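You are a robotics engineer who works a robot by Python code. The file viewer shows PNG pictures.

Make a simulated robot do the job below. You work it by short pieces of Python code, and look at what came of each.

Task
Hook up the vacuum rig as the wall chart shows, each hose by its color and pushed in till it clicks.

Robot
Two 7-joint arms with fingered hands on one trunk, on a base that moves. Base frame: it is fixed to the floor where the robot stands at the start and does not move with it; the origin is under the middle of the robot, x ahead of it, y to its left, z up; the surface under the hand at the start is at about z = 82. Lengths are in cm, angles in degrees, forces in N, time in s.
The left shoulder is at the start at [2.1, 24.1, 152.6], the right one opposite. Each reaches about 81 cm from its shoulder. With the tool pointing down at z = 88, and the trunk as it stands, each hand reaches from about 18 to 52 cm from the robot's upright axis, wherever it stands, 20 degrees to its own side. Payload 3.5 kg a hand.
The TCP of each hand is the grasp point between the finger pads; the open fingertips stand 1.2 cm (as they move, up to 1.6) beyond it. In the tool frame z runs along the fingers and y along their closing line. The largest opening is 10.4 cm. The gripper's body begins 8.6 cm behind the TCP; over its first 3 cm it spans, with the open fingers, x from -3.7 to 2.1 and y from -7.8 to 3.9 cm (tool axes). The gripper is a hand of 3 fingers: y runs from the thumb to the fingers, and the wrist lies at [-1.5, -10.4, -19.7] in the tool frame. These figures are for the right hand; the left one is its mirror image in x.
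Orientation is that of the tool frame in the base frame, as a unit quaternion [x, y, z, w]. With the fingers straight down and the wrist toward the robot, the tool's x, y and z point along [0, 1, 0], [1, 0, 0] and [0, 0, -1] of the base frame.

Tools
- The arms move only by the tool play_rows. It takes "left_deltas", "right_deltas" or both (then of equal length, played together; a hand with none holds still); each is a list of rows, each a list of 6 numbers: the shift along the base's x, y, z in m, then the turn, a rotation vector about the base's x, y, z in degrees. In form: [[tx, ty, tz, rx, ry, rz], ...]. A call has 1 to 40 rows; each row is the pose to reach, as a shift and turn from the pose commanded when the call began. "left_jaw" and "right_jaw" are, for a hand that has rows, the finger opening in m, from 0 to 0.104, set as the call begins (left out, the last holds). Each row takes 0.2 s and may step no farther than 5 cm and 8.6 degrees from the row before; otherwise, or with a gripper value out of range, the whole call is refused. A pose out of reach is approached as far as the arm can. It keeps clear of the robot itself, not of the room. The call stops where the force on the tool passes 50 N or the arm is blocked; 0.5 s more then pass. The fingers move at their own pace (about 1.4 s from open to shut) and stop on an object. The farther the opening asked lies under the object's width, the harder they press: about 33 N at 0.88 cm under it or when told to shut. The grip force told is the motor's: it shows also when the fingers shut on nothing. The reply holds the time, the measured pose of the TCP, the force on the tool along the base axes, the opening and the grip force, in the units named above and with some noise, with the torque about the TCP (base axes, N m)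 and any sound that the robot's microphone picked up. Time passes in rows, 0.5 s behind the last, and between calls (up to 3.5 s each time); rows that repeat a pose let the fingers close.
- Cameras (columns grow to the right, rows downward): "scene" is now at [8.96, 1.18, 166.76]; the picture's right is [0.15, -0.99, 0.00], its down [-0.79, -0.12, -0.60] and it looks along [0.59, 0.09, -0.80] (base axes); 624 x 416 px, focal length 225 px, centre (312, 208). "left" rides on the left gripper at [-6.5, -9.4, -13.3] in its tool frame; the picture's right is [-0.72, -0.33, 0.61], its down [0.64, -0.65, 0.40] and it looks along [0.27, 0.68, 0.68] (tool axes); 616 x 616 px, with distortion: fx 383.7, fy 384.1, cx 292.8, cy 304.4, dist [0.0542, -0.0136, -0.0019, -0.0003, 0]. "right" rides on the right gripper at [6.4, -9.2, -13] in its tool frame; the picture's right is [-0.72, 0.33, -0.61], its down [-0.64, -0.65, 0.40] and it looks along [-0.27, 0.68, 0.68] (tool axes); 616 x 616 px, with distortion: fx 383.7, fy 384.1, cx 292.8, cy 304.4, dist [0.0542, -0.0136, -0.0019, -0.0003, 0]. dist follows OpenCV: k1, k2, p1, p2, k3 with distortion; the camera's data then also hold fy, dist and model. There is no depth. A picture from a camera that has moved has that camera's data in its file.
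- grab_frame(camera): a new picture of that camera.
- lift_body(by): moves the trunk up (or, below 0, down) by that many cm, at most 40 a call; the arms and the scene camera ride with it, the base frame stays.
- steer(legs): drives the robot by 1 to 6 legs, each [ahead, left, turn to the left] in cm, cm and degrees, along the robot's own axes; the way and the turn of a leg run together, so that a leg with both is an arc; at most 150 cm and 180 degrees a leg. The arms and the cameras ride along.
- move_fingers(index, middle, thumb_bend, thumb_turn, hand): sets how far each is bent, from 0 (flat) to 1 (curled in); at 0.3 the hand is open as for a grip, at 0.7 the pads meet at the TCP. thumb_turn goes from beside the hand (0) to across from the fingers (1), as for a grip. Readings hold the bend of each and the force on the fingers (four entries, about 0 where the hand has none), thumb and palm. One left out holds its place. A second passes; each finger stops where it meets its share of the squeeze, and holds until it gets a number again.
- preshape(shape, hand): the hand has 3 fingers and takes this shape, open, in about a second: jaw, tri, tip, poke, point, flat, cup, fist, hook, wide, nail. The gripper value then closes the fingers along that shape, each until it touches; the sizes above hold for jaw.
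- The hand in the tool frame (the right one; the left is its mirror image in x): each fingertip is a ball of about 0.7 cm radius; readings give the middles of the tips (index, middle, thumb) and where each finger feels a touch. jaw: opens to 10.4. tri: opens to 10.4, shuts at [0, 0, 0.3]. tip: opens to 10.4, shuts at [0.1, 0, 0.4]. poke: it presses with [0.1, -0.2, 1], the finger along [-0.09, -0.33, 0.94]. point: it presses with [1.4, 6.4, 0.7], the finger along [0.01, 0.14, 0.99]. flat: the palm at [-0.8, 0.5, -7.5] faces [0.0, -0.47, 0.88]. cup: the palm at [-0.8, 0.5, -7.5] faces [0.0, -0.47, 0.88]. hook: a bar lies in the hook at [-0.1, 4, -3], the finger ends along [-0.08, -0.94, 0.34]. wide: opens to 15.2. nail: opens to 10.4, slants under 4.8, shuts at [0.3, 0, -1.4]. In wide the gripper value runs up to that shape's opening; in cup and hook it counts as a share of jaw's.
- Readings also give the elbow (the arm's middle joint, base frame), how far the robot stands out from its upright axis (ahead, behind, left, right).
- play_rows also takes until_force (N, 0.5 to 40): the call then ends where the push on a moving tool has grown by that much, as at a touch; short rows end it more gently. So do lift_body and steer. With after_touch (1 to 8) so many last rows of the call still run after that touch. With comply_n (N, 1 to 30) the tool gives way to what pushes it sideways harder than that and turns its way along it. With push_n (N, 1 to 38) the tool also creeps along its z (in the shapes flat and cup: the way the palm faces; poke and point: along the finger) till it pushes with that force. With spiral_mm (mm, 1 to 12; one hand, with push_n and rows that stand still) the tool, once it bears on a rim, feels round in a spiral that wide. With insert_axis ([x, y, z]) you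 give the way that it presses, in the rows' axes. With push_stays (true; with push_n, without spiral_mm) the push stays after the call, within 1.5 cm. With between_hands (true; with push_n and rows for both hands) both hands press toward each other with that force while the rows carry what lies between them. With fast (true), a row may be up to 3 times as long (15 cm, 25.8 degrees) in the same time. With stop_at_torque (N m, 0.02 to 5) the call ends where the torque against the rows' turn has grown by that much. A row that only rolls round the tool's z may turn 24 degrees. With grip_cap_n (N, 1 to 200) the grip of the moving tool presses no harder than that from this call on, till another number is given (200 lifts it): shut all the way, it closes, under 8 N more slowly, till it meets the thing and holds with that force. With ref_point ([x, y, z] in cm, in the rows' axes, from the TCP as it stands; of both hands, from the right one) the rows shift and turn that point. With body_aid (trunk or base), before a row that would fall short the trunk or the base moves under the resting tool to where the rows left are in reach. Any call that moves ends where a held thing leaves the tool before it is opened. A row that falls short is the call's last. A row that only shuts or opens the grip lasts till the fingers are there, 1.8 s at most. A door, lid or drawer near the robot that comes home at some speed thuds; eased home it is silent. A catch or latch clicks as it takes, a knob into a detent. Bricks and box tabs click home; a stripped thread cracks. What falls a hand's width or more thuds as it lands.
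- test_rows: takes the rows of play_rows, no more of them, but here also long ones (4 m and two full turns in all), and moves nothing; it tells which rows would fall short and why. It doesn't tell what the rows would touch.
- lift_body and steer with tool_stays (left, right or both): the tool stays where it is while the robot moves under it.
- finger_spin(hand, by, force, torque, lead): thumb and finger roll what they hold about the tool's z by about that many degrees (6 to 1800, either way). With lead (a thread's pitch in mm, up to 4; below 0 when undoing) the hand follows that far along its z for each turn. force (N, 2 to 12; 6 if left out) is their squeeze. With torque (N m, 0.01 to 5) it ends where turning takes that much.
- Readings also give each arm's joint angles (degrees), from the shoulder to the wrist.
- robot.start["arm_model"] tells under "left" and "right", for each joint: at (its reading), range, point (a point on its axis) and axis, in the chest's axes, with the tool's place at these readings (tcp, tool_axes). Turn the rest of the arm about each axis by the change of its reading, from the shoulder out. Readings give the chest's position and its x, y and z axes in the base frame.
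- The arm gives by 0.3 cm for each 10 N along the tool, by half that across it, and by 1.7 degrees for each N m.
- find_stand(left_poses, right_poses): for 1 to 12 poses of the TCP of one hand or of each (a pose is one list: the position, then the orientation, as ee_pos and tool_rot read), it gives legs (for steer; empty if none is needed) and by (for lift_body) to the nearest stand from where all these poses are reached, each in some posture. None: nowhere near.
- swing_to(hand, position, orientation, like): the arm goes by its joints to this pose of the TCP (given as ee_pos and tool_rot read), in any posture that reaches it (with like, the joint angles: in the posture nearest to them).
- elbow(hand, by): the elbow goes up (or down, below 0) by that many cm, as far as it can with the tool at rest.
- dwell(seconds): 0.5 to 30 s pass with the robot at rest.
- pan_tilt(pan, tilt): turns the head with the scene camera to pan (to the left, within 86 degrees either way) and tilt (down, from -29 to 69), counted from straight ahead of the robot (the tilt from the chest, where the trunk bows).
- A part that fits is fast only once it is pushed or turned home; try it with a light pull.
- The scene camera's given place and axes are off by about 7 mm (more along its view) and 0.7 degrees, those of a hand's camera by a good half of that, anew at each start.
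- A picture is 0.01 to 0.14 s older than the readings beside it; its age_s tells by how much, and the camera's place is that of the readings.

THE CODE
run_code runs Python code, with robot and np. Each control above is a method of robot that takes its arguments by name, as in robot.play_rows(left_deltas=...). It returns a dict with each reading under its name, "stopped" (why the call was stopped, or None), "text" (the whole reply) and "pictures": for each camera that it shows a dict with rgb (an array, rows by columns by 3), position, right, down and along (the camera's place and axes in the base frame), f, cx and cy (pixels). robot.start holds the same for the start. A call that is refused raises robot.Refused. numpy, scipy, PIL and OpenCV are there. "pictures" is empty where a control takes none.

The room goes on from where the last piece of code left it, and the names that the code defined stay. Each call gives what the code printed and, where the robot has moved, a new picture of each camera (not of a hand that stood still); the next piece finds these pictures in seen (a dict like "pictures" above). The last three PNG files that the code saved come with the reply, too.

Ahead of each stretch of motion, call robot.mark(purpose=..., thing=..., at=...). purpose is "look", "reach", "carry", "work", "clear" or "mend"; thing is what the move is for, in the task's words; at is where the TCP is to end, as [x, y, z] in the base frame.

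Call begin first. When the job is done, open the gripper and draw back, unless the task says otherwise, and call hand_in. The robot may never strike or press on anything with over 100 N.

Request:
begin()

```text
The code runs in /workdir/runs/start0.
time: 0.0
left_ee_pos: [41.36, 27.74, 119.57]
left_tool_rot: [0.707, 0.707, 0.0, -0.001]
left_ft_force: [-0.8, -0.7, 0.2]
left_moment: [0.01, -0.03, -0.02]
left_grip_width: 10.38
left_grasp_force: 0.1
left_shape: jaw
left_bend: [0.3, 0.3, 0.3, 0.97]
left_finger forces: [0.0, 0.0, 0.0, 0.0, 0.1, 0.1]
left_fingertips: [[-0.6, 5.83, 0.38], [1.09, 5.88, 0.42], [-0.03, -5.95, 0.21]]
left_joint angles: [5.7, 23.5, -3.5, 124.5, 17.9, -89.8, 15.8]
left_elbow: [7.35, 36.04, 125.48]
right_ee_pos: [38.44, -14.13, 127.43]
right_tool_rot: [0.707, 0.707, 0.0, -0.001]
right_ft_force: [-0.1, -0.5, 0.6]
right_moment: [0.0, 0.01, 0.02]
right_grip_width: 10.36
right_grasp_force: 0.0
right_shape: jaw
right_bend: [0.3, 0.3, 0.3, 0.97]
right_finger forces: [0.0, 0.1, 0.0, 0.0, 0.0, 0.0]
right_fingertips: [[0.64, 5.83, 0.37], [-1.12, 5.92, 0.36], [0.0, -5.83, 0.22]]
right_joint angles: [16.3, -1.8, -18.9, 134.7, -9.1, -115.2, 13.3]
right_elbow: [13.18, -22.14, 124.44]
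trunk travel left (down, up): [-62.0, 13.4]
robot x, y, heading: [-0.13, 0.41, 0.1]
stands out: [49.0, 24.0, 42.5, 29.5]
chest position: [0.12, -0.0, 152.73]
chest axes: [[1.0, 0.0, -0.0039], [0.0, 1.0, 0.0], [0.0039, 0.0, 1.0]]
head pan, tilt: [8.7, 53.3]
at 0 s; pictures: scene, right, left
```

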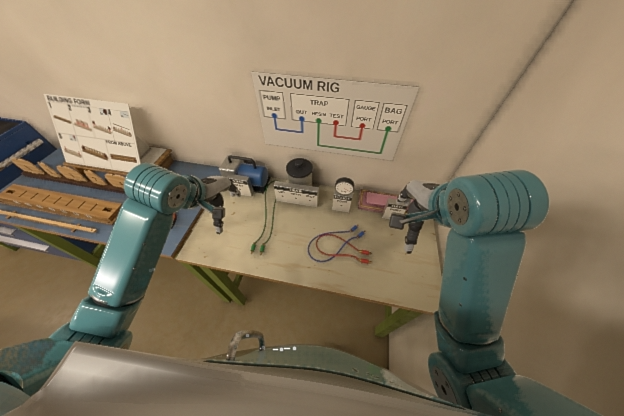

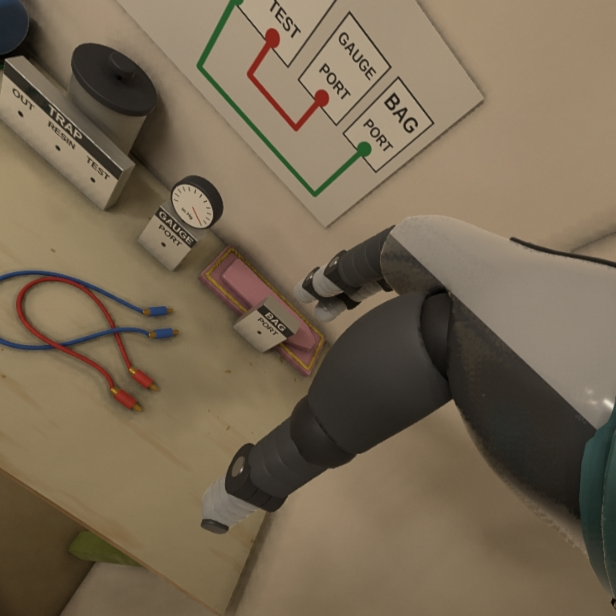

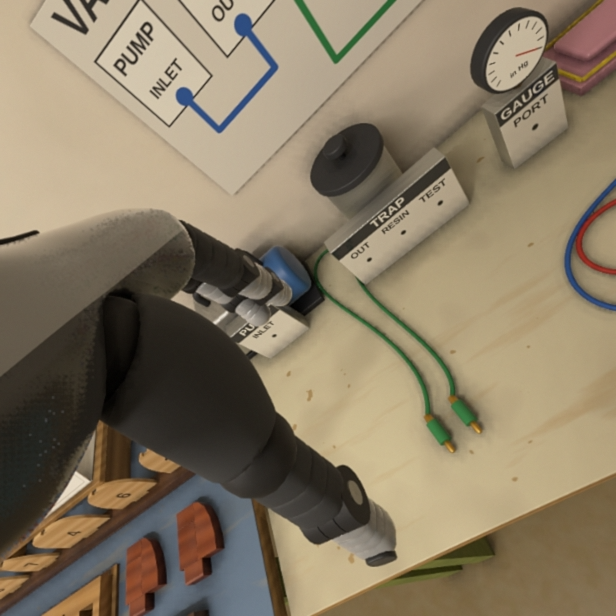

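```python
import numpy as np, cv2, pickle
from PIL import Image
st=robot.start
print(st.keys())
for k,v in st['pictures'].items():
    print(k,{a:(b if a!='rgb' else b.shape) for a,b in v.items()})
print(st['arm_model'])
def crop(pic,x0,y0,x1,y1,s,name):
    im=Image.fromarray(pic['rgb'] if isinstance(pic,dict) else pic).crop((x0,y0,x1,y1))
    im=im.resize((int((x1-x0)*s),int((y1-y0)*s)),Image.BICUBIC); im.save(name)
P0=st['pictures']
crop(P0['scene'],200,50,460,310,4,'a.png')
crop(P0['right'],0,0,350,450,3,'b.png')
crop(P0['left'],216,0,616,480,2.5,'c.png')
```

```text
dict_keys(['stopped', 'text', 'time', 'left_ee_pos', 'left_tool_rot', 'left_ft_force', 'left_moment', 'left_grip_width', 'left_grasp_force', 'left_shape', 'left_bend', 'left_finger forces', 'left_fingertips', 'left_joint angles', 'left_elbow', 'right_ee_pos', 'right_tool_rot', 'right_ft_force', 'right_moment', 'right_grip_width', 'right_grasp_force', 'right_shape', 'right_bend', 'right_finger forces', 'right_fingertips', 'right_joint angles', 'right_elbow', 'trunk travel left (down, up)', 'robot x, y, heading', 'stands out', 'chest position', 'chest axes', 'head pan, tilt', 'pictures', 'arm_model'])
scene {'position': array([  8.96,   1.18, 166.76]), 'right': array([ 0.1505, -0.9886,  0.    ]), 'down': array([-0.7928, -0.1207, -0.5974]), 'along': array([ 0.5906,  0.0899, -0.8019]), 'f': 224.6, 'cx': 312.0, 'cy': 208.0, 'age_s': 0.035, 'rgb': (416, 624, 3)}
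right {'position': array([ 29.21,  -7.77, 140.53]), 'right': array([ 0.3274, -0.719 ,  0.6131]), 'down': array([-0.6539, -0.6409, -0.4022]), 'along': array([ 0.6821, -0.2692, -0.6799]), 'f': 383.7, 'cx': 292.8, 'cy': 304.4, 'fy': 384.1, 'dist': array([ 0.0542, -0.0136, -0.0019, -0.0003,  0.    ]), 'model': 'radial', 'age_s': 0.041, 'rgb': (616, 616, 3)}
left {'position': array([ 32.03,  21.1 , 132.77]), 'right': array([-0.3273, -0.7181, -0.6142]), 'down': array([-0.6528,  0.6418, -0.4025]), 'along': array([ 0.6832,  0.2692, -0.6789]), 'f': 383.7, 'cx': 292.8, 'cy': 304.4, 'fy': 384.1, 'dist': array([ 0.0542, -0.0136, -0.0019, -0.0003,  0.    ]), 'model': 'radial', 'age_s': 0.041, 'rgb': (616, 616, 3)}
{'left': {'at': [5.69, 23.52, -3.53, 124.52, 17.89, -89.77, 15.82], 'range': [[-66.0, 170.0], [-23.0, 147.0], [-147.0, 147.0], [2.0, 144.0], [-164.0, 164.0], [-115.0, 115.0], [-172.0, 172.0]], 'point': [[2.0, 17.35, 0.0], [2.0, 24.05, 0.0], [2.82, 27.66, -8.26], [7.6, 35.92, -27.3], [16.29, 34.35, -24.19], [30.84, 29.19, -13.24], [34.17, 29.19, -17.62]], 'axis': [[0.0, -1.0, 0.0], [0.9951, 0.0, 0.0992], [-0.091, -0.399, 0.9124], [-0.0218, -0.9152, -0.4024], [-0.7688, 0.2726, -0.5785], [-0.217, -0.9621, -0.165], [-0.6046, -0.0002, 0.7966]], 'slides': [False, False, False, False, False, False, False], 'tcp': [41.36, 27.68, -32.93], 'tool_axes': [[-0.0002, 1.0, 0.0001], [1.0, 0.0002, 0.0034], [0.0034, 0.0001, -1.0]]}, 'right': {'at': [16.35, -1.78, -18.87, 134.72, -9.07, -115.17, 13.28], 'range': [[-66.0, 170.0], [-23.0, 147.0], [-147.0, 147.0], [2.0, 144.0], [-164.0, 164.0], [-115.0, 115.0], [-172.0, 172.0]], 'point': [[2.0, -17.35, 0.0], [2.0, -24.05, 0.0], [4.55, -23.77, -8.68], [13.09, -22.19, -28.13], [19.46, -19.62, -21.77], [27.88, -15.68, -5.29], [31.21, -15.69, -9.67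]], 'axis': [[0.0, -1.0, 0.0], [-0.9596, 0.0, -0.2815], [0.2813, 0.031, -0.9591], [0.3186, -0.9458, 0.0629], [0.4452, 0.2079, 0.871], [0.1826, -0.9733, 0.1389], [0.6041, -0.0004, -0.7969]], 'slides': [False, False, False, False, False, False, False], 'tcp': [38.39, -14.18, -24.98], 'tool_axes': [[0.0004, 1.0, -0.0002], [1.0, -0.0004, 0.0028], [0.0028, -0.0002, -1.0]]}}
at 0 s; pictures: a.png, b.png, c.png
```

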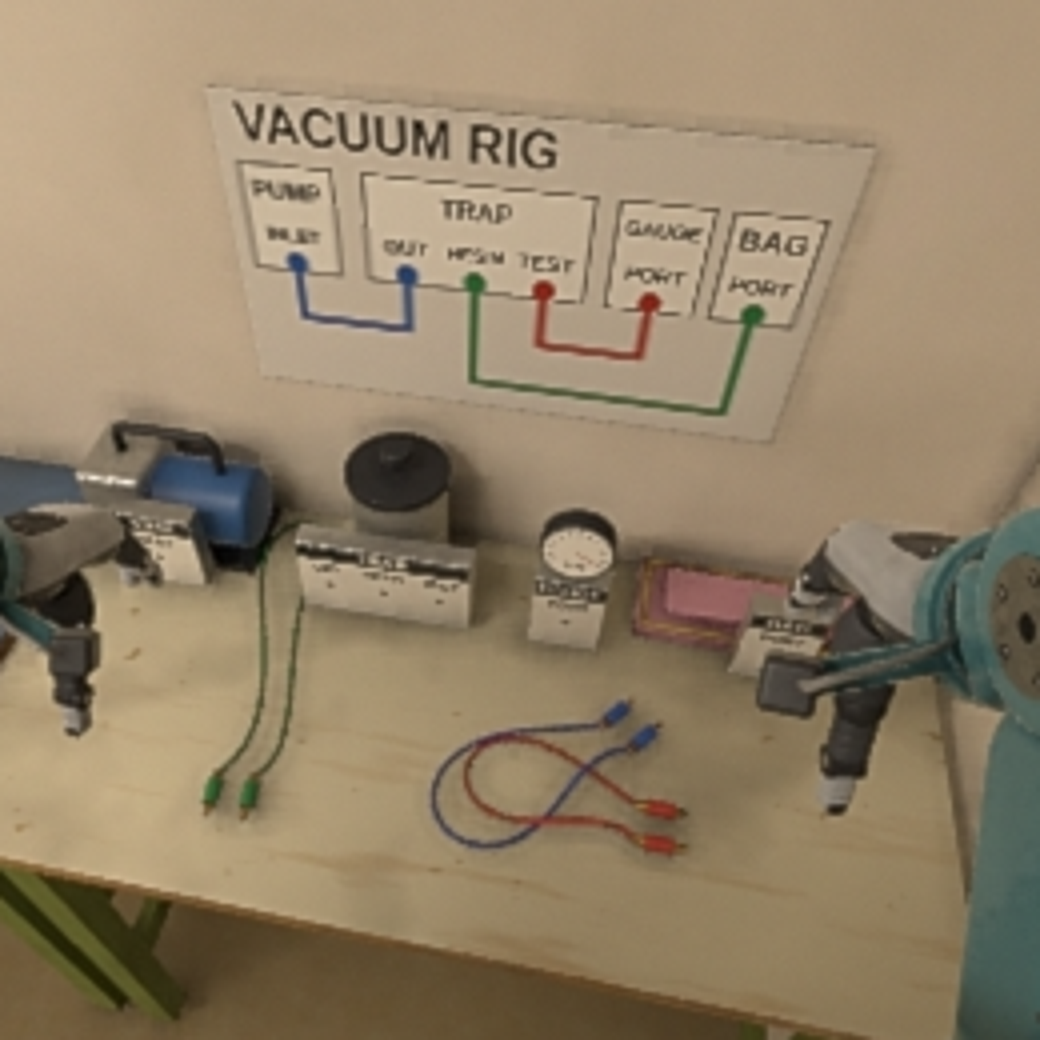

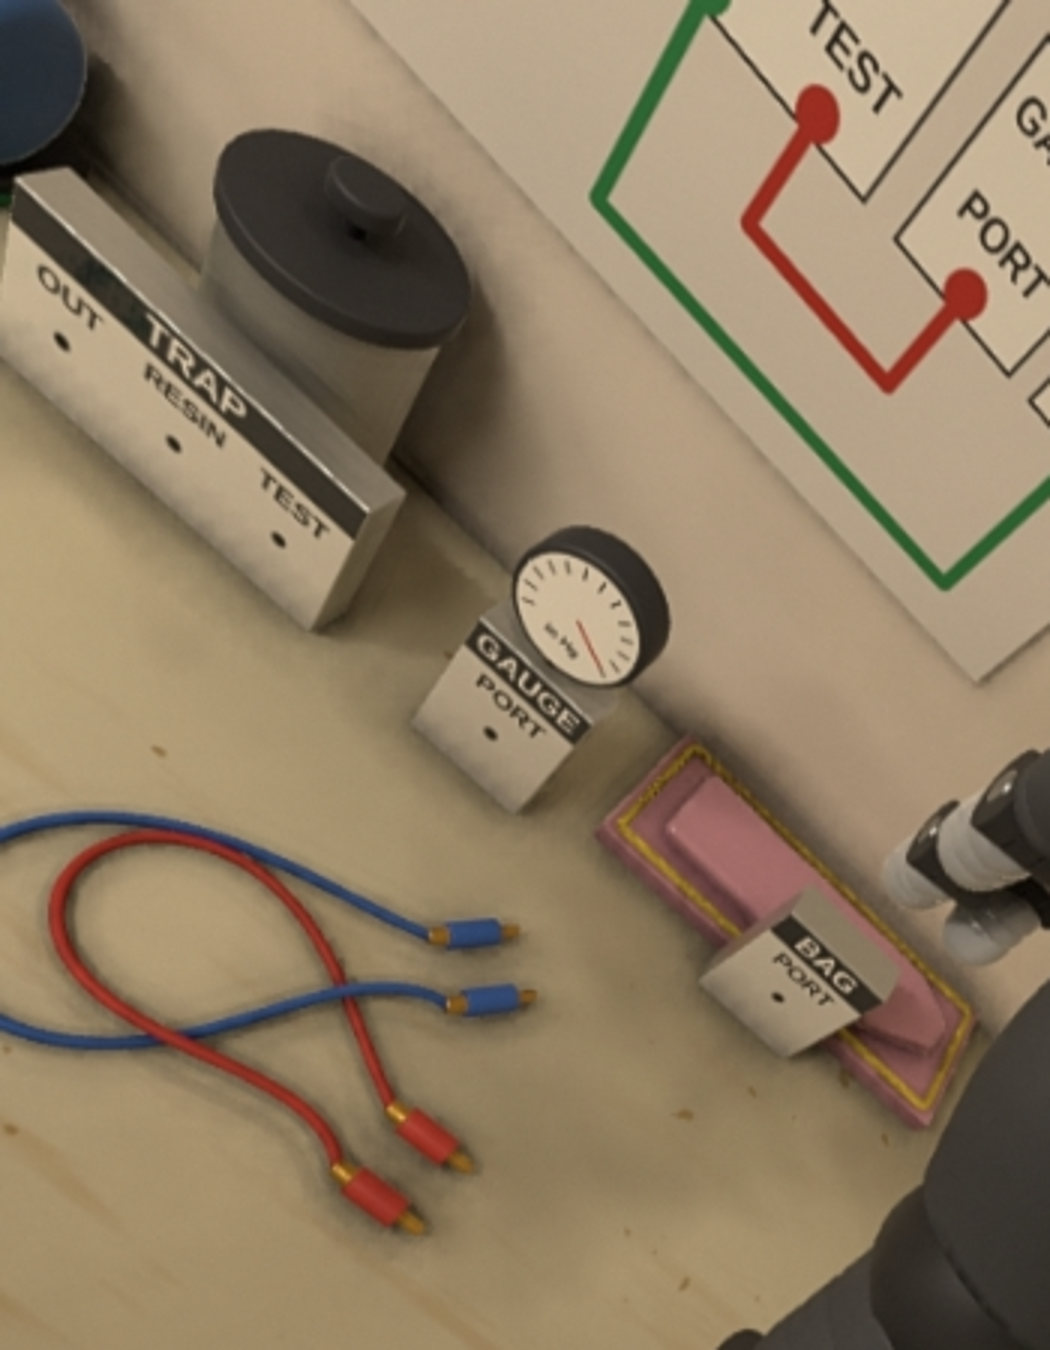

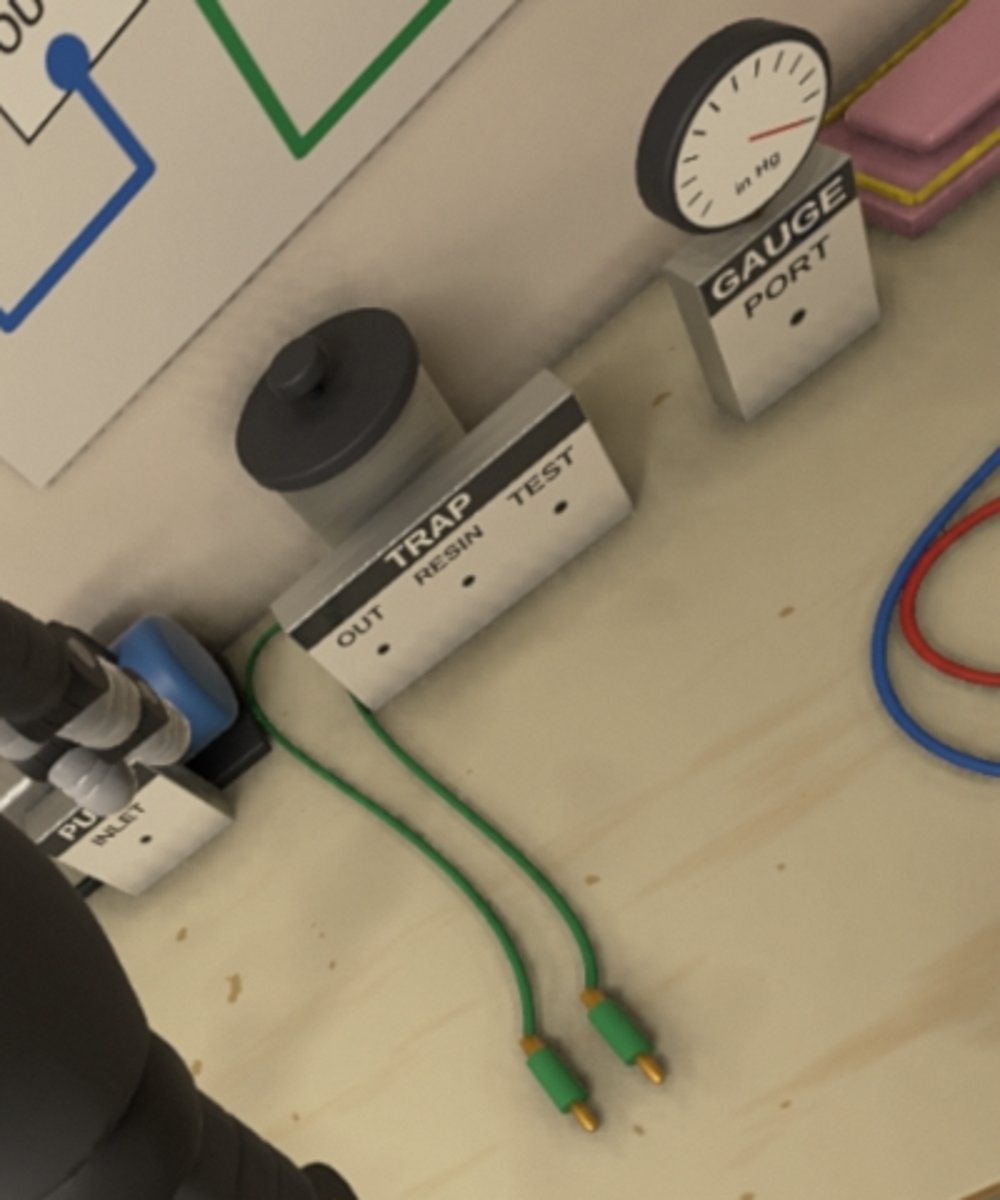

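```python
from scipy.spatial.transform import Rotation as Rot
from scipy.optimize import least_squares
np.set_printoptions(precision=2,suppress=True,linewidth=160)
def KD(p):
    K=np.array([[p['f'],0,p['cx']],[0,p.get('fy',p['f']),p['cy']],[0,0,1.]])
    return K,np.array(p.get('dist',np.zeros(5)),float)
def Rcam(p):
    R=np.array([p['right'],p['down'],p['along']],float).T
    u,s,vt=np.linalg.svd(R); return u@vt
def ray(p,uv):
    K,D=KD(p)
    n=cv2.undistortPoints(np.array(uv,float).reshape(1,1,2),K,D).ravel()
    d=Rcam(p)@np.array([n[0],n[1],1]); return np.array(p['position'],float),d/np.linalg.norm(d)
def proj(p,X):
    K,D=KD(p); X=np.array(X,float).reshape(-1,3)
    c=(X-p['position'])@Rcam(p)
    return cv2.projectPoints(c,np.zeros(3),np.zeros(3),K,D)[0].reshape(-1,2).squeeze()
def onz(p,uv,z):
    o,d=ray(p,uv); return o+d*(z-o[2])/d[2]
def tri(obs):
    A=np.zeros((3,3));b=np.zeros(3)
    for p,uv in obs:
        o,d=ray(p,uv);M=np.eye(3)-np.outer(d,d);A+=M;b+=M@o
    X=np.linalg.solve(A,b)
    return X,[np.round(proj(p,X)-uv,1) for p,uv in obs]
def dark(p,uv,r=4):
    g=p['rgb'].astype(float).mean(2); x,y=int(round(uv[0])),int(round(uv[1]))
    w=g[y-r:y+r+1,x-r:x+r+1]; bg=np.percentile(w,75); m=np.clip(bg-w-0.3*(bg-w.min()),0,None)
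    yy,xx=np.mgrid[y-r:y+r+1,x-r:x+r+1]
    return np.array([(m*xx).sum()/m.sum(),(m*yy).sum()/m.sum()])
S,Rr,L=P0['scene'],P0['right'],P0['left']
sc=lambda x,y:(200+x/4-.5,50+y/4-.5); rc=lambda x,y:(x/3-.5,y/3-.5); lc=lambda x,y:(216+x/2.5-.5,y/2.5-.5)
H={'out':[(S,sc(331,585)),(Rr,rc(62,342)),(L,lc(383,649))],
'resin':[(S,sc(385,592)),(Rr,rc(174,443)),(L,lc(468,581))],
'test':[(S,sc(439,601)),(Rr,rc(279,540)),(L,lc(560,507))],
'gauge':[(S,sc(566,622)),(Rr,rc(490,733)),(L,lc(797,317))],
'pump':[(S,sc(168,557)),(L,lc(146,839))],
'bag':[(Rr,rc(778,997))]}
HO={}
for k,o in H.items():
    o=[(p,dark(p,uv,2 if p is S else 4)) for p,uv in o]; HO[k]=o
    print(k,[uv for p,uv in o])
    if len(o)>1: print('   ',tri(o))
    if len(o)>2: print('   ',tri(o[1:]))
print('trap bottom right',tri([(S,sc(470,627)),(Rr,rc(313,631)),(L,lc(634,508))]))
print('gauge bl',tri([(S,sc(528,640)),(Rr,rc(413,722)),(L,lc(746,420))]))
print('gauge br',tri([(S,sc(598,649)),(Rr,rc(517,812)),(L,lc(880,321))]))
print('trap top left',tri([(S,sc(296,538)),(Rr,rc(14,180)),(L,lc(286,630))]))
print('trap top right',tri([(S,sc(473,562)),(Rr,rc(371,514)),(L,lc(572,392))]))
for n,o in {'g1':[(S,sc(212,792)),(L,lc(557,1079))],'g2':[(S,sc(249,796)),(L,lc(620,1031))],
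 'b1':[(S,sc(617,714)),(Rr,rc(473,933))],'b2':[(S,sc(644,738)),(Rr,rc(492,999))],
 'r1':[(S,sc(659,809)),(Rr,rc(428,1135))],'r2':[(S,sc(659,844)),(Rr,rc(376,1198))]}.items():
    print(n,tri(o))
```

```text
out [array([282.18, 195.78]), array([ 20.08, 113.39]), array([368.9 , 259.25])]
    (array([74.82, 24.59, 85.82]), [array([ 1.8, -2. ]), array([-6.2,  0.1]), array([0.3, 2.9])])
    (array([75.68, 24.38, 85.61]), [array([-0.4,  0.5]), array([-0.5, -0.4])])
resin [array([295.52, 197.97]), array([ 57.45, 147.58]), array([402.98, 231.94])]
    (array([74.1 , 18.01, 86.22]), [array([ 1.8, -1.9]), array([-6.1,  0.1]), array([0.4, 2.8])])
    (array([75.04, 17.75, 85.89]), [array([-0.4,  0.6]), array([-0.5, -0.5])])
test [array([309.39, 200.  ]), array([ 92.44, 179.51]), array([439.81, 202.46])]
    (array([73.51, 11.49, 86.53]), [array([ 1.6, -1.8]), array([-5.4,  0.3]), array([0.5, 2.3])])
    (array([74.42, 11.21, 86.16]), [array([-0.5,  0.6]), array([-0.6, -0.5])])
gauge [array([340.83, 205.  ]), array([163.04, 244.13]), array([534.68, 126.47])]
    (array([72.22, -2.79, 87.11]), [array([ 1.1, -1.7]), array([-4.1,  1. ]), array([1. , 1.5])])
    (array([73.04, -3.12, 86.77]), [array([-0.5,  0.7]), array([-0.9, -0.7])])
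pump [array([240., 189.]), array([273.88, 335.23])]
    (array([ 62.83,  38.05, 100.35]), [array([-0., -0.]), array([ 0.1, -0. ])])
bag [array([258.81, 332.07])]
trap bottom right (array([73.58,  8.03, 82.24]), [array([ 1.2, -1.6]), array([-4.5,  1. ]), array([0.1, 1.5])])
gauge bl (array([72.55,  1.01, 82.83]), [array([ 1.4, -2. ]), array([-5. ,  1.2]), array([1.1, 2.1])])
gauge br (array([72.42, -6.77, 82.54]), [array([ 0.5, -1.7]), array([-3.5,  2.8]), array([0.2, 0.2])])
trap top left (array([75.41, 28.01, 92.25]), [array([ 1.9, -1.3]), array([-5. , -2.2]), array([0.2, 3.5])])
trap top right (array([73.94,  8.01, 92.75]), [array([ 1.2, -0.6]), array([-3.1, -0.7]), array([-0.5,  1.2])])
g1 (array([48.59, 32.  , 80.98]), [array([ 1.6, -1.4]), array([0.3, 7. ])])
g2 (array([48.48, 27.84, 81.73]), [array([ 1.4, -1.7]), array([1.3, 7.5])])
b1 (array([68.55, -9.89, 75.26]), [array([-0.2, -1.7]), array([-2.2,  4. ])])
b2 (array([ 68.85, -13.85,  69.98]), [array([-0.5, -1.5]), array([-1.2,  3.9])])
r1 (array([ 61.59, -16.6 ,  64.9 ]), [array([-0.7, -0.8]), array([0.5, 2.6])])
r2 (array([ 55.46, -16.1 ,  67.93]), [array([-0.8, -0.7]), array([0.8, 2.5])])
at 0 s; pictures: none, as the robot has not moved
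```

```python
def topview(p,z,x0,x1,y0,y1,s,name=None,grid=5):
    # image: up = +x, left = +y
    W=int((y1-y0)*s);Hh=int((x1-x0)*s)
    yy=y1-(np.arange(W)+.5)/s; xx=x1-(np.arange(Hh)+.5)/s
    X=np.stack(np.broadcast_arrays(xx[:,None],yy[None,:],z),-1).reshape(-1,3)
    c=(X-p['position'])@Rcam(p); K,D=KD(p)
    a=c[:,0]/c[:,2];b=c[:,1]/c[:,2];r2=a*a+b*b;k=1+D[0]*r2+D[1]*r2*r2
    u=K[0,0]*(a*k+2*D[2]*a*b+D[3]*(r2+2*a*a))+K[0,2]; v=K[1,1]*(b*k+D[2]*(r2+2*b*b)+2*D[3]*a*b)+K[1,2]
    bad=(c[:,2]<=0)|(r2>3); u[bad]=-9;v[bad]=-9
    im=cv2.remap(p['rgb'],u.reshape(Hh,W).astype(np.float32),v.reshape(Hh,W).astype(np.float32),cv2.INTER_CUBIC)
    if grid:
        ov=im.copy()
        for gx in np.arange(np.ceil(x0/grid)*grid,x1+.01,grid):
            r=int((x1-gx)*s);cv2.line(ov,(0,r),(W,r),(255,255,255),1);cv2.putText(im,'%g'%gx,(2,r-2),0,.4,(0,0,0),1);cv2.putText(ov,'%g'%gx,(2,r-2),0,.4,(0,0,0),1)
        for gy in np.arange(np.ceil(y0/grid)*grid,y1+.01,grid):
            cc=int((y1-gy)*s);cv2.line(ov,(cc,0),(cc,Hh),(255,255,255),1);cv2.putText(im,'%g'%gy,(cc+2,12),0,.4,(0,0,0),1);cv2.putText(ov,'%g'%gy,(cc+2,12),0,.4,(0,0,0),1)
        im=cv2.addWeighted(im,.75,ov,.25,0)
    if name: Image.fromarray(im).save(name)
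    return im
topview(S,82.3,25,95,-50,70,10,'a.png')
topview(Rr,82.6,35,85,-35,20,20,'b.png')
topview(L,82.6,35,90,0,55,20,'c.png')
```

```text
at 0 s; pictures: a.png, b.png, c.png
```

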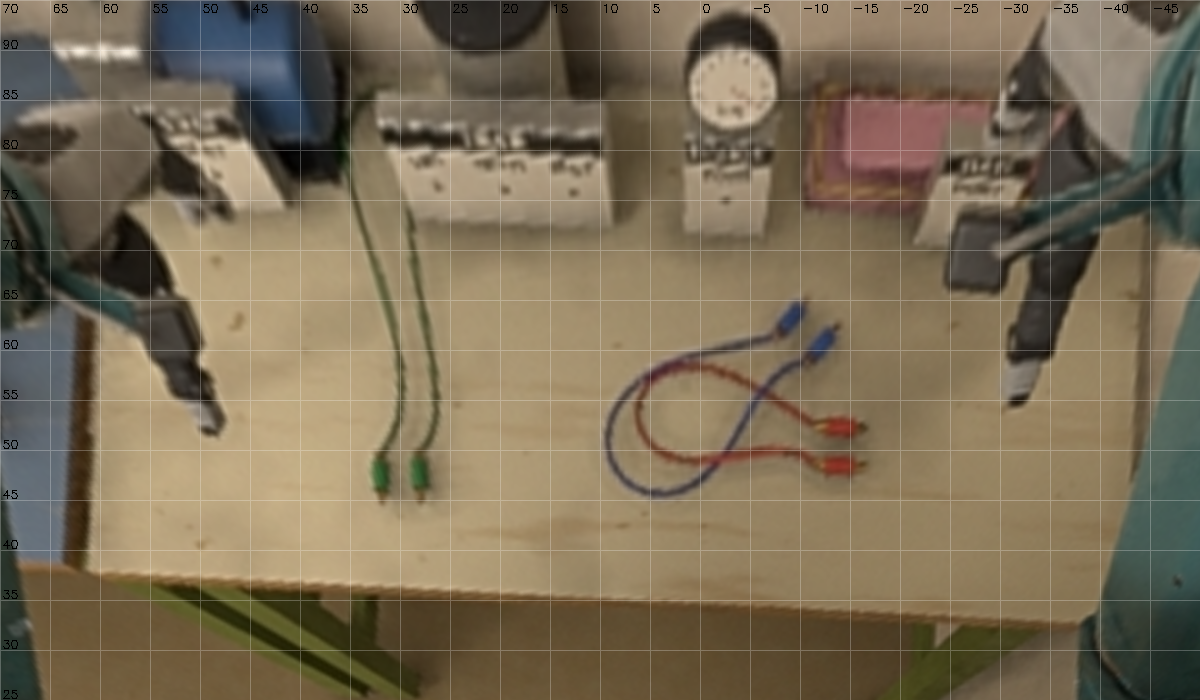

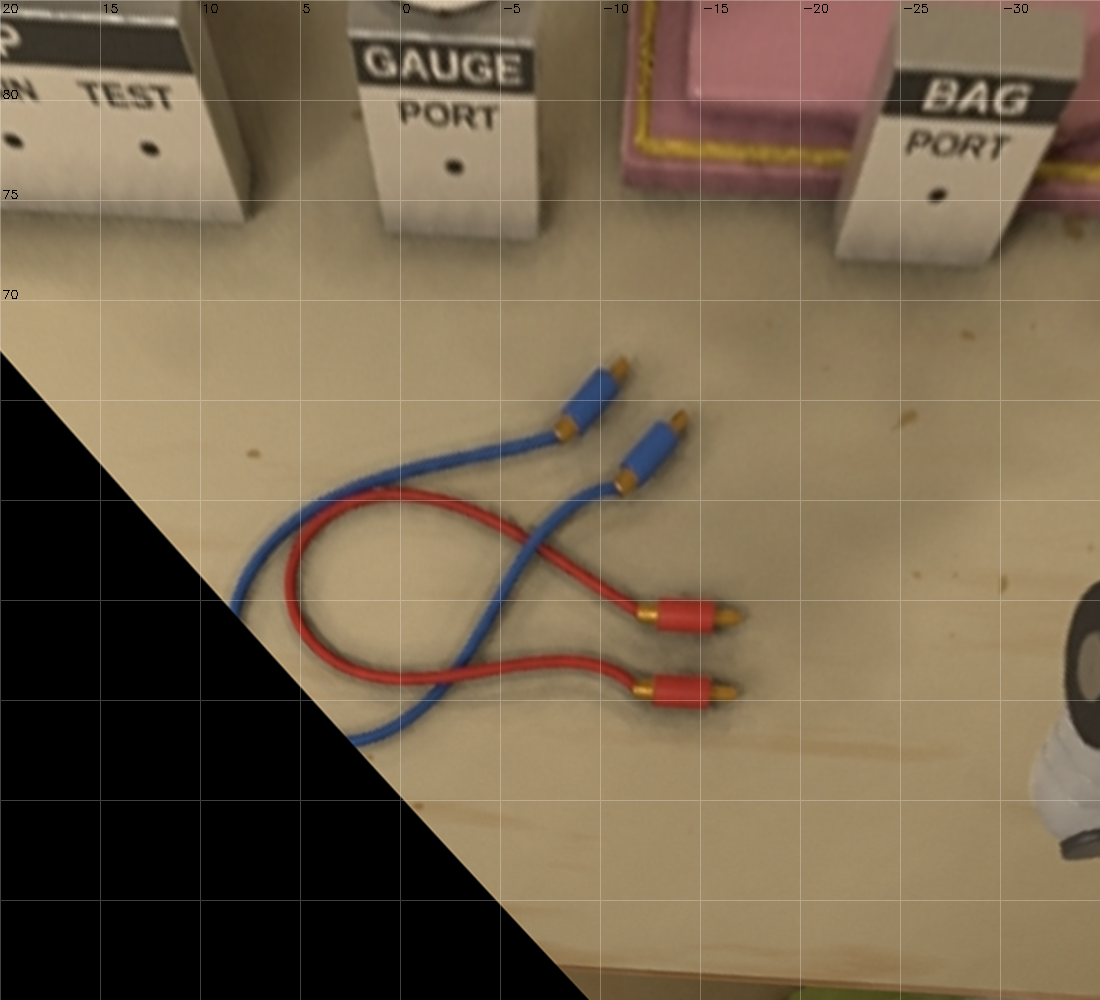

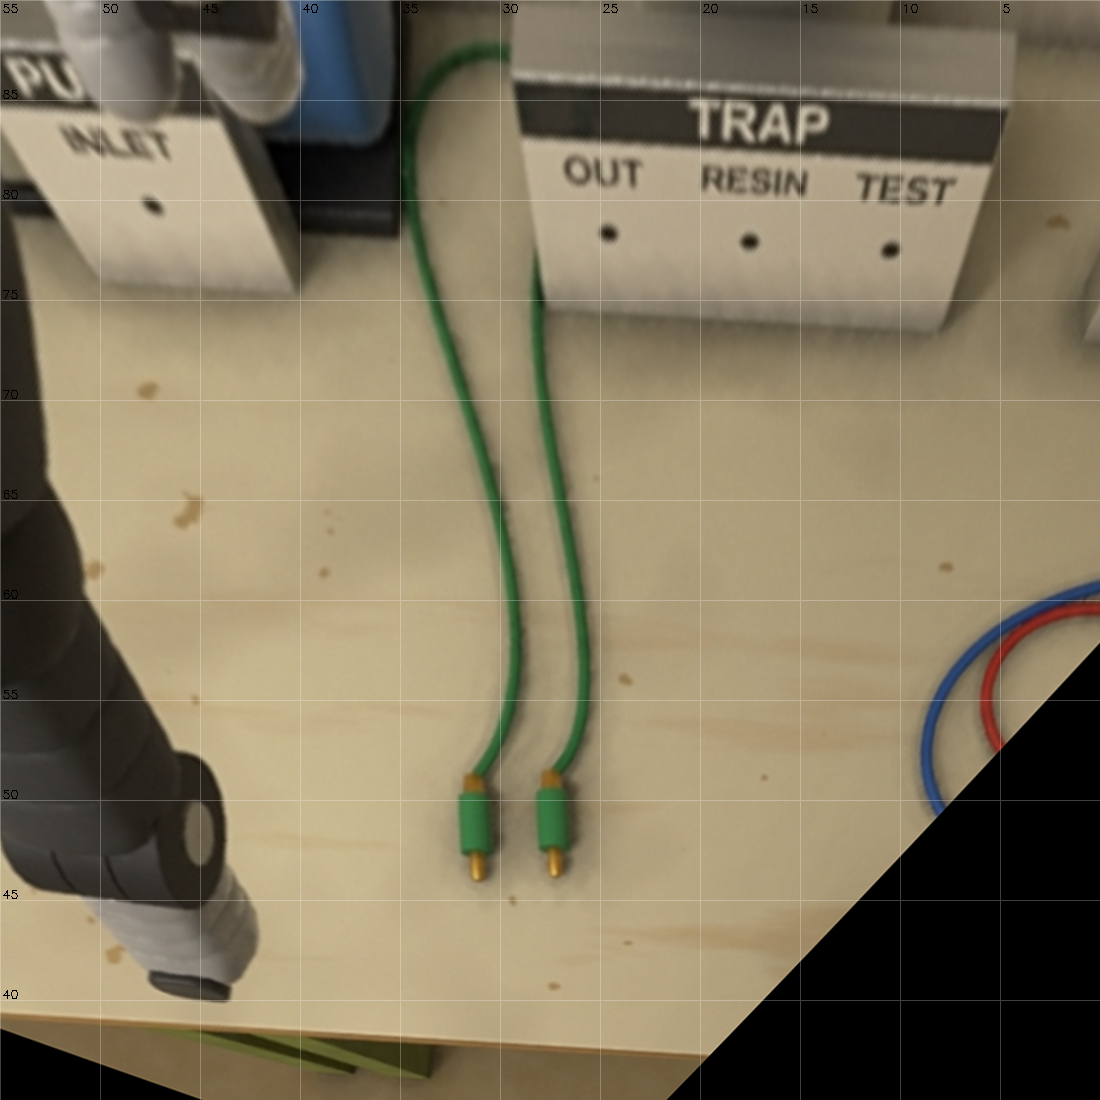

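```python
AM=st['arm_model']
def fk(h,q,pts=False):
    m=AM[h]; R=np.eye(3); t=np.zeros(3); P=[]
    for i in range(7):
        a=np.array(m['axis'][i]);a=a/np.linalg.norm(a);p=np.array(m['point'][i])
        P.append(R@p+t)
        Ri=cv2.Rodrigues(a*np.radians(q[i]-m['at'][i]))[0]
        t=R@(p-Ri@p)+t; R=R@Ri
    T=R@np.array(m['tcp'])+t; Rt=R@np.array(m['tool_axes']).T
    return (T,Rt,np.array(P)) if pts else (T,Rt)
def ik(h,pos,Rm,chest,Rc,q0,w=0.003):
    pc=Rc.T@(np.array(pos)-chest); Rcc=Rc.T@Rm
    rg=np.array(AM[h]['range']); q0=np.clip(q0,rg[:,0]+1.1,rg[:,1]-1.1)
    def f(q):
        T,R=fk(h,q); return np.r_[T-pc,30*cv2.Rodrigues(R@Rcc.T)[0].ravel(),w*(q-q0)]
    s=least_squares(f,q0,bounds=(rg[:,0]+1,rg[:,1]-1),max_nfev=60)
    P=fk(h,s.x,True)[2]@Rc.T+chest
    return s.x,np.linalg.norm(s.fun[:6]),P
def Rz(a): return Rot.from_euler('z',a,degrees=True).as_matrix()
def grasp_R(h,head,th):
    # plug axis along heading; the hand leans back by th; plug tip on the camera's side
    a=np.array([np.cos(np.radians(head)),np.sin(np.radians(head)),0]);u=np.array([0,0,1.]);t=np.radians(th)
    z=a*np.sin(t)-u*np.cos(t); f=a*np.cos(t)+u*np.sin(t)
    x=f if h=='right' else -f
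    return np.array([x,np.cross(z,x),z]).T
tg={'b1':([65,-9.5,83],-45),'out':([73,24.5,86],-3),'r2':([50.3,-14,83],-90),'test':([72,11,86],-3),'b2':([62,-12.5,83],-45),'pump':([74,45,86],-3),'r1':([54,-14,83],-90),'gauge':([71,-3,86],-3)}
for (bx,by,bh,cz) in [(14,0,-10,128),(14,0,-15,133),(15,0,-3,125)]:
    print('stand',bx,by,bh,cz)
    q=np.array(AM['left']['at'])
    for k,(p,hd) in tg.items():
        q,e,P=ik('left',p,grasp_R('left',hd,42),np.array([bx,by,cz]),Rz(bh),q)
        print('  ',k,q.round(0),round(e,2),'elbow',P[3].round(0),'wrist',P[5].round(0))
poses=[list(p)+list(Rot.from_matrix(grasp_R('left',hd,42)).as_quat()) for p,hd in tg.values()]
r=robot.find_stand(left_poses=poses); print(r['text'] if isinstance(r,dict) and 'text' in r else r)
for uv in [(388,340),(388,370)]: print('wall foot',onz(S,uv,0))
print('corner',tri([(S,(470,150)),(Rr,(540,243))]))
```

```text
stand 14 0 -10 128
   b1 [ 14. -14. -32.  68. -50. -56. 120.] 0.01 elbow [ 28.  13. 101.] wrist [47. -7. 97.]
   out [ 16.   1.  -5.  80. -45. -70. 123.] 0.0 elbow [ 31.  22. 100.] wrist [ 58.  15. 100.]
   r2 [ 10.  11. -55.  95. -13. -44.  92.] 0.0 elbow [28. 25. 99.] wrist [40.  0. 97.]
   test [ 27.  -0. -34.  67. -39. -87. 144.] 0.0 elbow [ 36.  19. 102.] wrist [ 57.   1. 100.]
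   b2 [ 22.  -9. -54.  66. -39. -69. 135.] 0.0 elbow [ 31.  14. 101.] wrist [ 44. -10.  97.]
   pump [ 15.  39. -17.  74. -11. -60. 133.] 0.0 elbow [ 32.  40. 106.] wrist [ 59.  35. 100.]
   r1 [ 21.  14. -63.  89.  -9. -42. 101.] 0.0 elbow [ 33.  26. 101.] wrist [44.  0. 97.]
   gauge [ 52. -22. -69.  18.  -8. -83. 169.] 0.09 elbow [ 39.   6. 112.] wrist [ 56. -13. 100.]
stand 14 0 -15 133
   b1 [ 15. -10. -33.  60. -53. -53. 133.] 0.01 elbow [ 30.  13. 105.] wrist [47. -7. 97.]
   out [ 13.   7.  -7.  74. -44. -68. 134.] 0.0 elbow [ 32.  24. 104.] wrist [ 58.  15. 100.]
   r2 [  9.  13. -56.  86. -23. -37. 105.] 0.0 elbow [ 29.  25. 104.] wrist [40.  0. 97.]
   test [ 25.   3. -32.  61. -39. -83. 151.] 0.0 elbow [ 36.  19. 107.] wrist [ 57.   1. 100.]
   b2 [ 21.  -7. -53.  58. -43. -64. 145.] 0.0 elbow [ 33.  14. 106.] wrist [ 44. -10.  97.]
   pump [ 11.  42. -20.  68. -13. -55. 145.] 0.0 elbow [ 34.  40. 111.] wrist [ 59.  35. 100.]
   r1 [ 19.  15. -64.  81. -19. -36. 113.] 0.0 elbow [ 34.  25. 105.] wrist [44.  0. 97.]
   gauge [ 46. -22. -35.  12. -42. -75. 171.] 0.88 elbow [ 40.   5. 116.] wrist [ 56. -12. 100.]
stand 15 0 -3 125
   b1 [ 14. -19. -35.  69. -49. -57. 114.] 0.01 elbow [27. 12. 98.] wrist [47. -7. 97.]
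   out [ 20.  -4.  -9.  80. -46. -72. 118.] 0.0 elbow [31. 21. 98.] wrist [ 58.  15. 100.]
   r2 [ 13.   7. -59.  97.  -8. -48.  85.] 0.0 elbow [26. 25. 96.] wrist [40.  0. 97.]
   test [ 31.  -5. -39.  67. -38. -89. 141.] 0.0 elbow [ 35.  19. 101.] wrist [ 57.   1. 100.]
   b2 [ 24. -12. -60.  68. -36. -71. 131.] 0.0 elbow [31. 15. 99.] wrist [ 44. -10.  97.]
   pump [ 24.  35. -24.  75. -10. -64. 128.] 0.0 elbow [ 32.  40. 103.] wrist [ 59.  35. 100.]
   r1 [ 26.  10. -68.  91.  -4. -46.  97.] 0.0 elbow [33. 26. 98.] wrist [44.  0. 97.]
   gauge [ 57. -22. -89.  29.  11. -88. 170.] 0.74 elbow [ 40.   9. 110.] wrist [ 56. -12. 100.]
legs: [[7.5, -7.5, 0.0]]
by: -50.0
wall foot [ 34.36 -44.46   0.  ]
wall foot [ 18.39 -43.68   0.  ]
corner (array([ 54.94, -26.04, 134.36]), [array([-8.1, -3.2]), array([14.1, 22.3])])
at 0 s; pictures: scene
```

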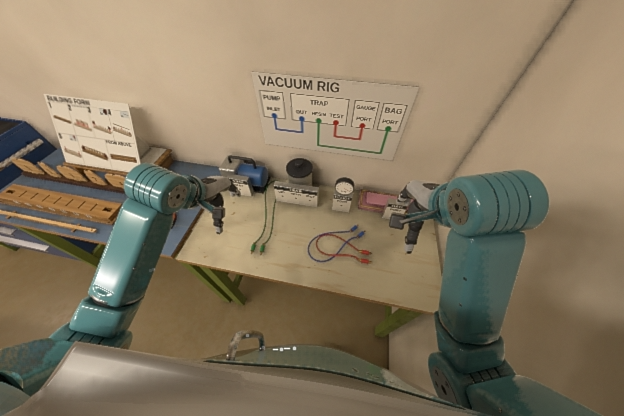

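```python
def pose(h,p,hd,th=42): return [float(x) for x in p]+[float(x) for x in Rot.from_matrix(grasp_R(h,hd,th)).as_quat()]
for k,(p,hd) in tg.items():
    r=robot.find_stand(left_poses=[pose('left',p,hd)]); print(k,r['text'].replace('\n',' '))
gt={'g1':([48.8,31.2,83],180),'g2':([49,27.4,83],180),'resin':([72.5,18,86],-3),'bag':([69.5,-25.5,86],-3)}
for k,(p,hd) in gt.items():
    r=robot.find_stand(right_poses=[pose('right',p,hd)]); print(k,r['text'].replace('\n',' '))
r=robot.find_stand(right_poses=[pose('right',p,hd) for p,hd in gt.values()]); print(r['text'])
r=robot.find_stand(left_poses=[pose('left',[x,20,110],0,70) for x in (100,)]); print(r['text'])
for (bx,by,bh,cz) in [(15,15,0,128),(15,12,15,128),(15,18,10,125)]:
    print('stand',bx,by,bh,cz)
    q=np.array(AM['right']['at'])
    for k,(p,hd) in list(gt.items())[::-1]:
        if k=='g2':
            q,e,P=ik('right',[55,20,92],grasp_R('right',90,42),np.array([bx,by,cz]),Rz(bh),q)
        q,e,P=ik('right',p,grasp_R('right',hd,42),np.array([bx,by,cz]),Rz(bh),q)
        print('  ',k,q.round(0),round(e,2),'elbow',P[3].round(0),'wrist',P[5].round(0))
```

```text
b1 legs: [] by: -50.0
out legs: [] by: -50.0
r2 legs: [] by: -40.0
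test legs: [] by: -60.0
b2 legs: [] by: -50.0
pump legs: [[7.5, 0.0, 0.0]] by: -40.0
r1 legs: [] by: -40.0
gauge legs: [[7.5, -7.5, 0.0]] by: -50.0
g1 legs: [[22.5, 15.0, 0.0]] by: -40.0
g2 legs: [[7.5, 15.0, 0.0]] by: -60.0
resin legs: [[22.5, 30.0, 0.0]] by: -30.0
bag legs: [] by: -50.0
legs: [[22.5, 30.0, 0.0]]
by: -30.0
legs: [[22.5, 0.0, 0.0], [0.0, 0.0, -15.0]]
by: -40.0
stand 15 15 0 128
   bag [ 16.   2.   8.  79. -41. -58. 110.] 0.01 elbow [ 28. -10. 100.] wrist [ 56. -14. 100.]
   resin [ 54. -22. -84.  29.   6. -86. 171.] 4.78 elbow [ 39.   5. 112.] wrist [ 56.  25. 102.]
   g2 [  59.  -20. -121.   11.  -21.   72.  116.] 2.74 elbow [ 40.   4. 113.] wrist [61. 16. 98.]
   g1 [ 56. -22. -95.  13. -49.  70. 122.] 4.0 elbow [ 39.   5. 113.] wrist [59. 18. 99.]
stand 15 12 15 128
   bag [  4.  -0.  23.  95. -41. -61. 107.] 0.0 elbow [ 28. -10.  98.] wrist [ 56. -14. 100.]
   resin [ 52. -22. -54.  17. -19. -87. 171.] 1.9 elbow [ 41.   8. 113.] wrist [ 58.  27. 101.]
   g2 [ 46. -10. -32.  24.  72. -80. -52.] 0.04 elbow [ 43.   2. 109.] wrist [63. 17. 97.]
   g1 [ 51. -17. -33.  11.  73. -74. -56.] 1.19 elbow [ 43.   5. 112.] wrist [62. 20. 97.]
stand 15 18 10 125
   bag [ 10.   2.  27.  94. -35. -59.  95.] 0.0 elbow [29. -6. 96.] wrist [ 56. -14. 100.]
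   resin [ 42. -22. -27.  36. -50. -89. 156.] 0.01 elbow [ 39.  11. 106.] wrist [ 59.  29. 100.]
   g2 [ 39.  -3. -35.  47.  73. -89. -43.] 0.01 elbow [ 41.   1. 103.] wrist [63. 17. 97.]
   g1 [ 44.  -9. -36.  36.  72. -85. -46.] 0.0 elbow [ 42.   5. 105.] wrist [63. 21. 97.]
at 0 s; pictures: scene
```

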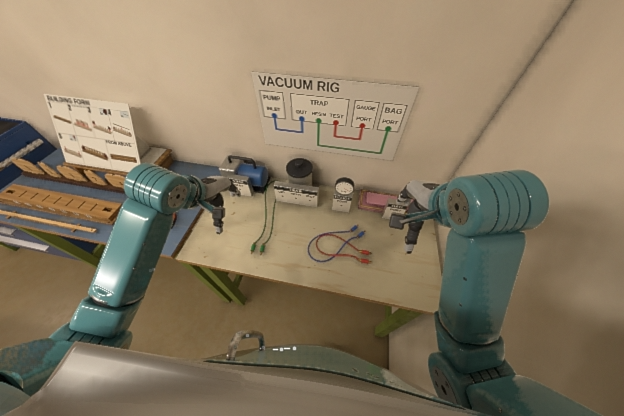

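```python
LOG=[]
def snap(cams=('scene','left','right'),n=3):
    out={}
    for c in cams:
        fr=[robot.grab_frame(camera=c) for i in range(n)]
        p=dict(fr[-1]['pictures'][c])
        p['rgb']=np.mean([f['pictures'][c]['rgb'] for f in fr],0).round().astype(np.uint8)
        for k in ('position','right','down','along'): p[k]=np.mean([f['pictures'][c][k] for f in fr],0)
        p['cam']=c
        if c!='scene' and c+'_ee_pos' in fr[-1]:
            p['tcp']=np.mean([f[c+'_ee_pos'] for f in fr],0); p['R']=Rot.from_quat([f[c+'_tool_rot'] for f in fr]).mean().as_matrix()
            p['tips']=np.mean([f[c+'_fingertips'] for f in fr],0)
        p['id']=len(LOG); LOG.append(p); out[c]=p
    global last; last=fr[-1]
    print('snap',{c:p['id'] for c,p in out.items()})
    return out
def show(r,hs=('left',),extra=()):
    print('t',r['time'],'stopped',r['stopped'])
    for h in hs:
        print(' ',h,*['%s=%s'%(k,r.get(h+'_'+k)) for k in ('ee_pos','tool_rot','ft_force','moment','grip_width','grasp_force','fingertips','finger forces','joint angles','elbow')])
    for l in r['text'].split('\n'):
        if not l.startswith(('left_','right_','time','head pan','trunk travel','chest','stands','robot x')) or l.startswith(tuple(extra) or ('@',)): print('  >',l)
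A0=snap()
print(last.keys()); print([ (k,A0[k]['position']) for k in A0])
robot.mark(purpose='reach',thing='blue hose',at=[41.4,27.7,94.6])
r=robot.lift_body(by=-25)
show(r,('left','right'),('chest','stands','robot x','trunk','head'))
A1=snap()
```

```text
snap {'scene': 0, 'left': 1, 'right': 2}
dict_keys(['stopped', 'text', 'taken', 'pictures'])
[('scene', array([  8.96,   1.18, 166.76])), ('left', array([ 32.03,  21.1 , 132.77])), ('right', array([ 29.21,  -7.77, 140.53]))]
t 3.6 stopped None
  left ee_pos=[41.4, 27.66, 94.56] tool_rot=[0.707, 0.707, 0.0, -0.001] ft_force=[-0.1, 0.5, -0.3] moment=[-0.03, 0.03, -0.04] grip_width=10.38 grasp_force=0.2 fingertips=[[-0.6, 5.83, 0.38], [1.09, 5.88, 0.42], [-0.03, -5.95, 0.21]] finger forces=[0.0, 0.0, 0.0, 0.0, 0.0, 0.0] joint angles=[5.2, 27.3, -3.7, 130.1, 19.3, -89.6, 19.8] elbow=[8.19, 37.91, 100.79]
  right ee_pos=[38.9, -14.21, 101.06] tool_rot=[0.708, 0.706, -0.016, -0.016] ft_force=[-0.9, 0.2, 0.2] moment=[0.0, 0.0, 0.02] grip_width=10.36 grasp_force=0.1 fingertips=[[0.64, 5.83, 0.37], [-1.12, 5.92, 0.36], [0.0, -5.83, 0.22]] finger forces=[0.0, 0.1, 0.0, 0.0, 0.0, 0.1] joint angles=[15.2, -6.8, -17.0, 137.0, -14.2, -115.1, 7.1] elbow=[13.07, -19.44, 98.94]
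  > trunk travel left (down, up): [-37.0, 38.4]
  > robot x, y, heading: [-0.13, 0.41, 0.1]
  > stands out: [49.0, 24.0, 44.5, 29.9]
  > chest position: [2.82, -0.07, 127.79]
  > chest axes: [[0.997, 0.0, -0.0773], [0.0, 1.0, 0.0], [0.0773, 0.0, 0.997]]
  > head pan, tilt: [8.7, 53.3]
snap {'scene': 3, 'left': 4, 'right': 5}
at 4 s; pictures: scene, right, left
```

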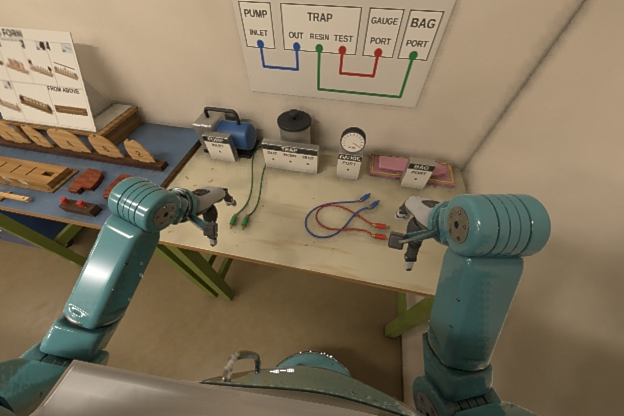

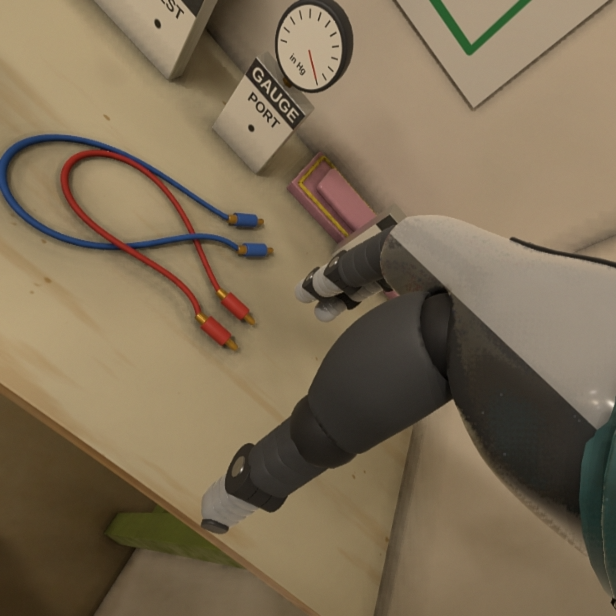

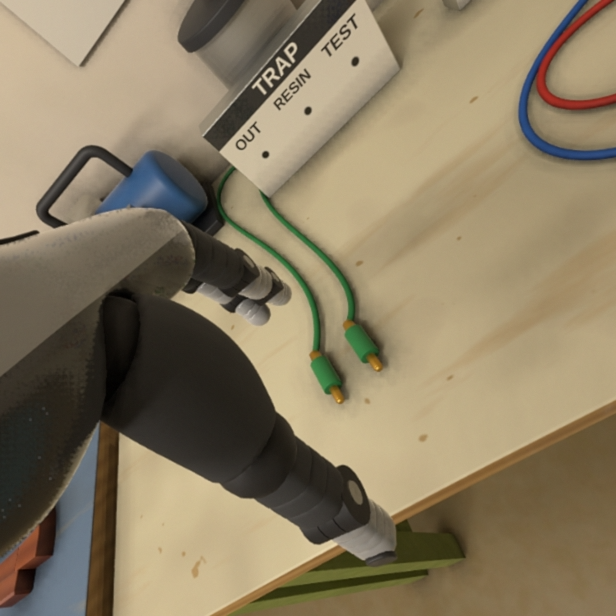

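```python
print(A1['scene']['position'],A1['scene']['along'])
CAL={c:np.zeros(6) for c in ('scene','left','right')}
def cal(p,d=None):
    d=CAL[p['cam']] if d is None else d
    R=Rcam(p); q=dict(p); q['position']=p['position']+R@d[3:]
    R2=R@cv2.Rodrigues(np.radians(d[:3]))[0]; q['right'],q['down'],q['along']=R2.T
    return q
topview(A1['scene'],82,30,80,-45,60,11,'a.png')
topview(A1['right'],82,33,80,-40,20,19,'b.png')
topview(A1['left'],82,33,80,-5,55,19,'c.png')
```

```text
[ 12.36   1.18 141.76] [ 0.59  0.09 -0.8 ]
at 4 s; pictures: a.png, b.png, c.png
```

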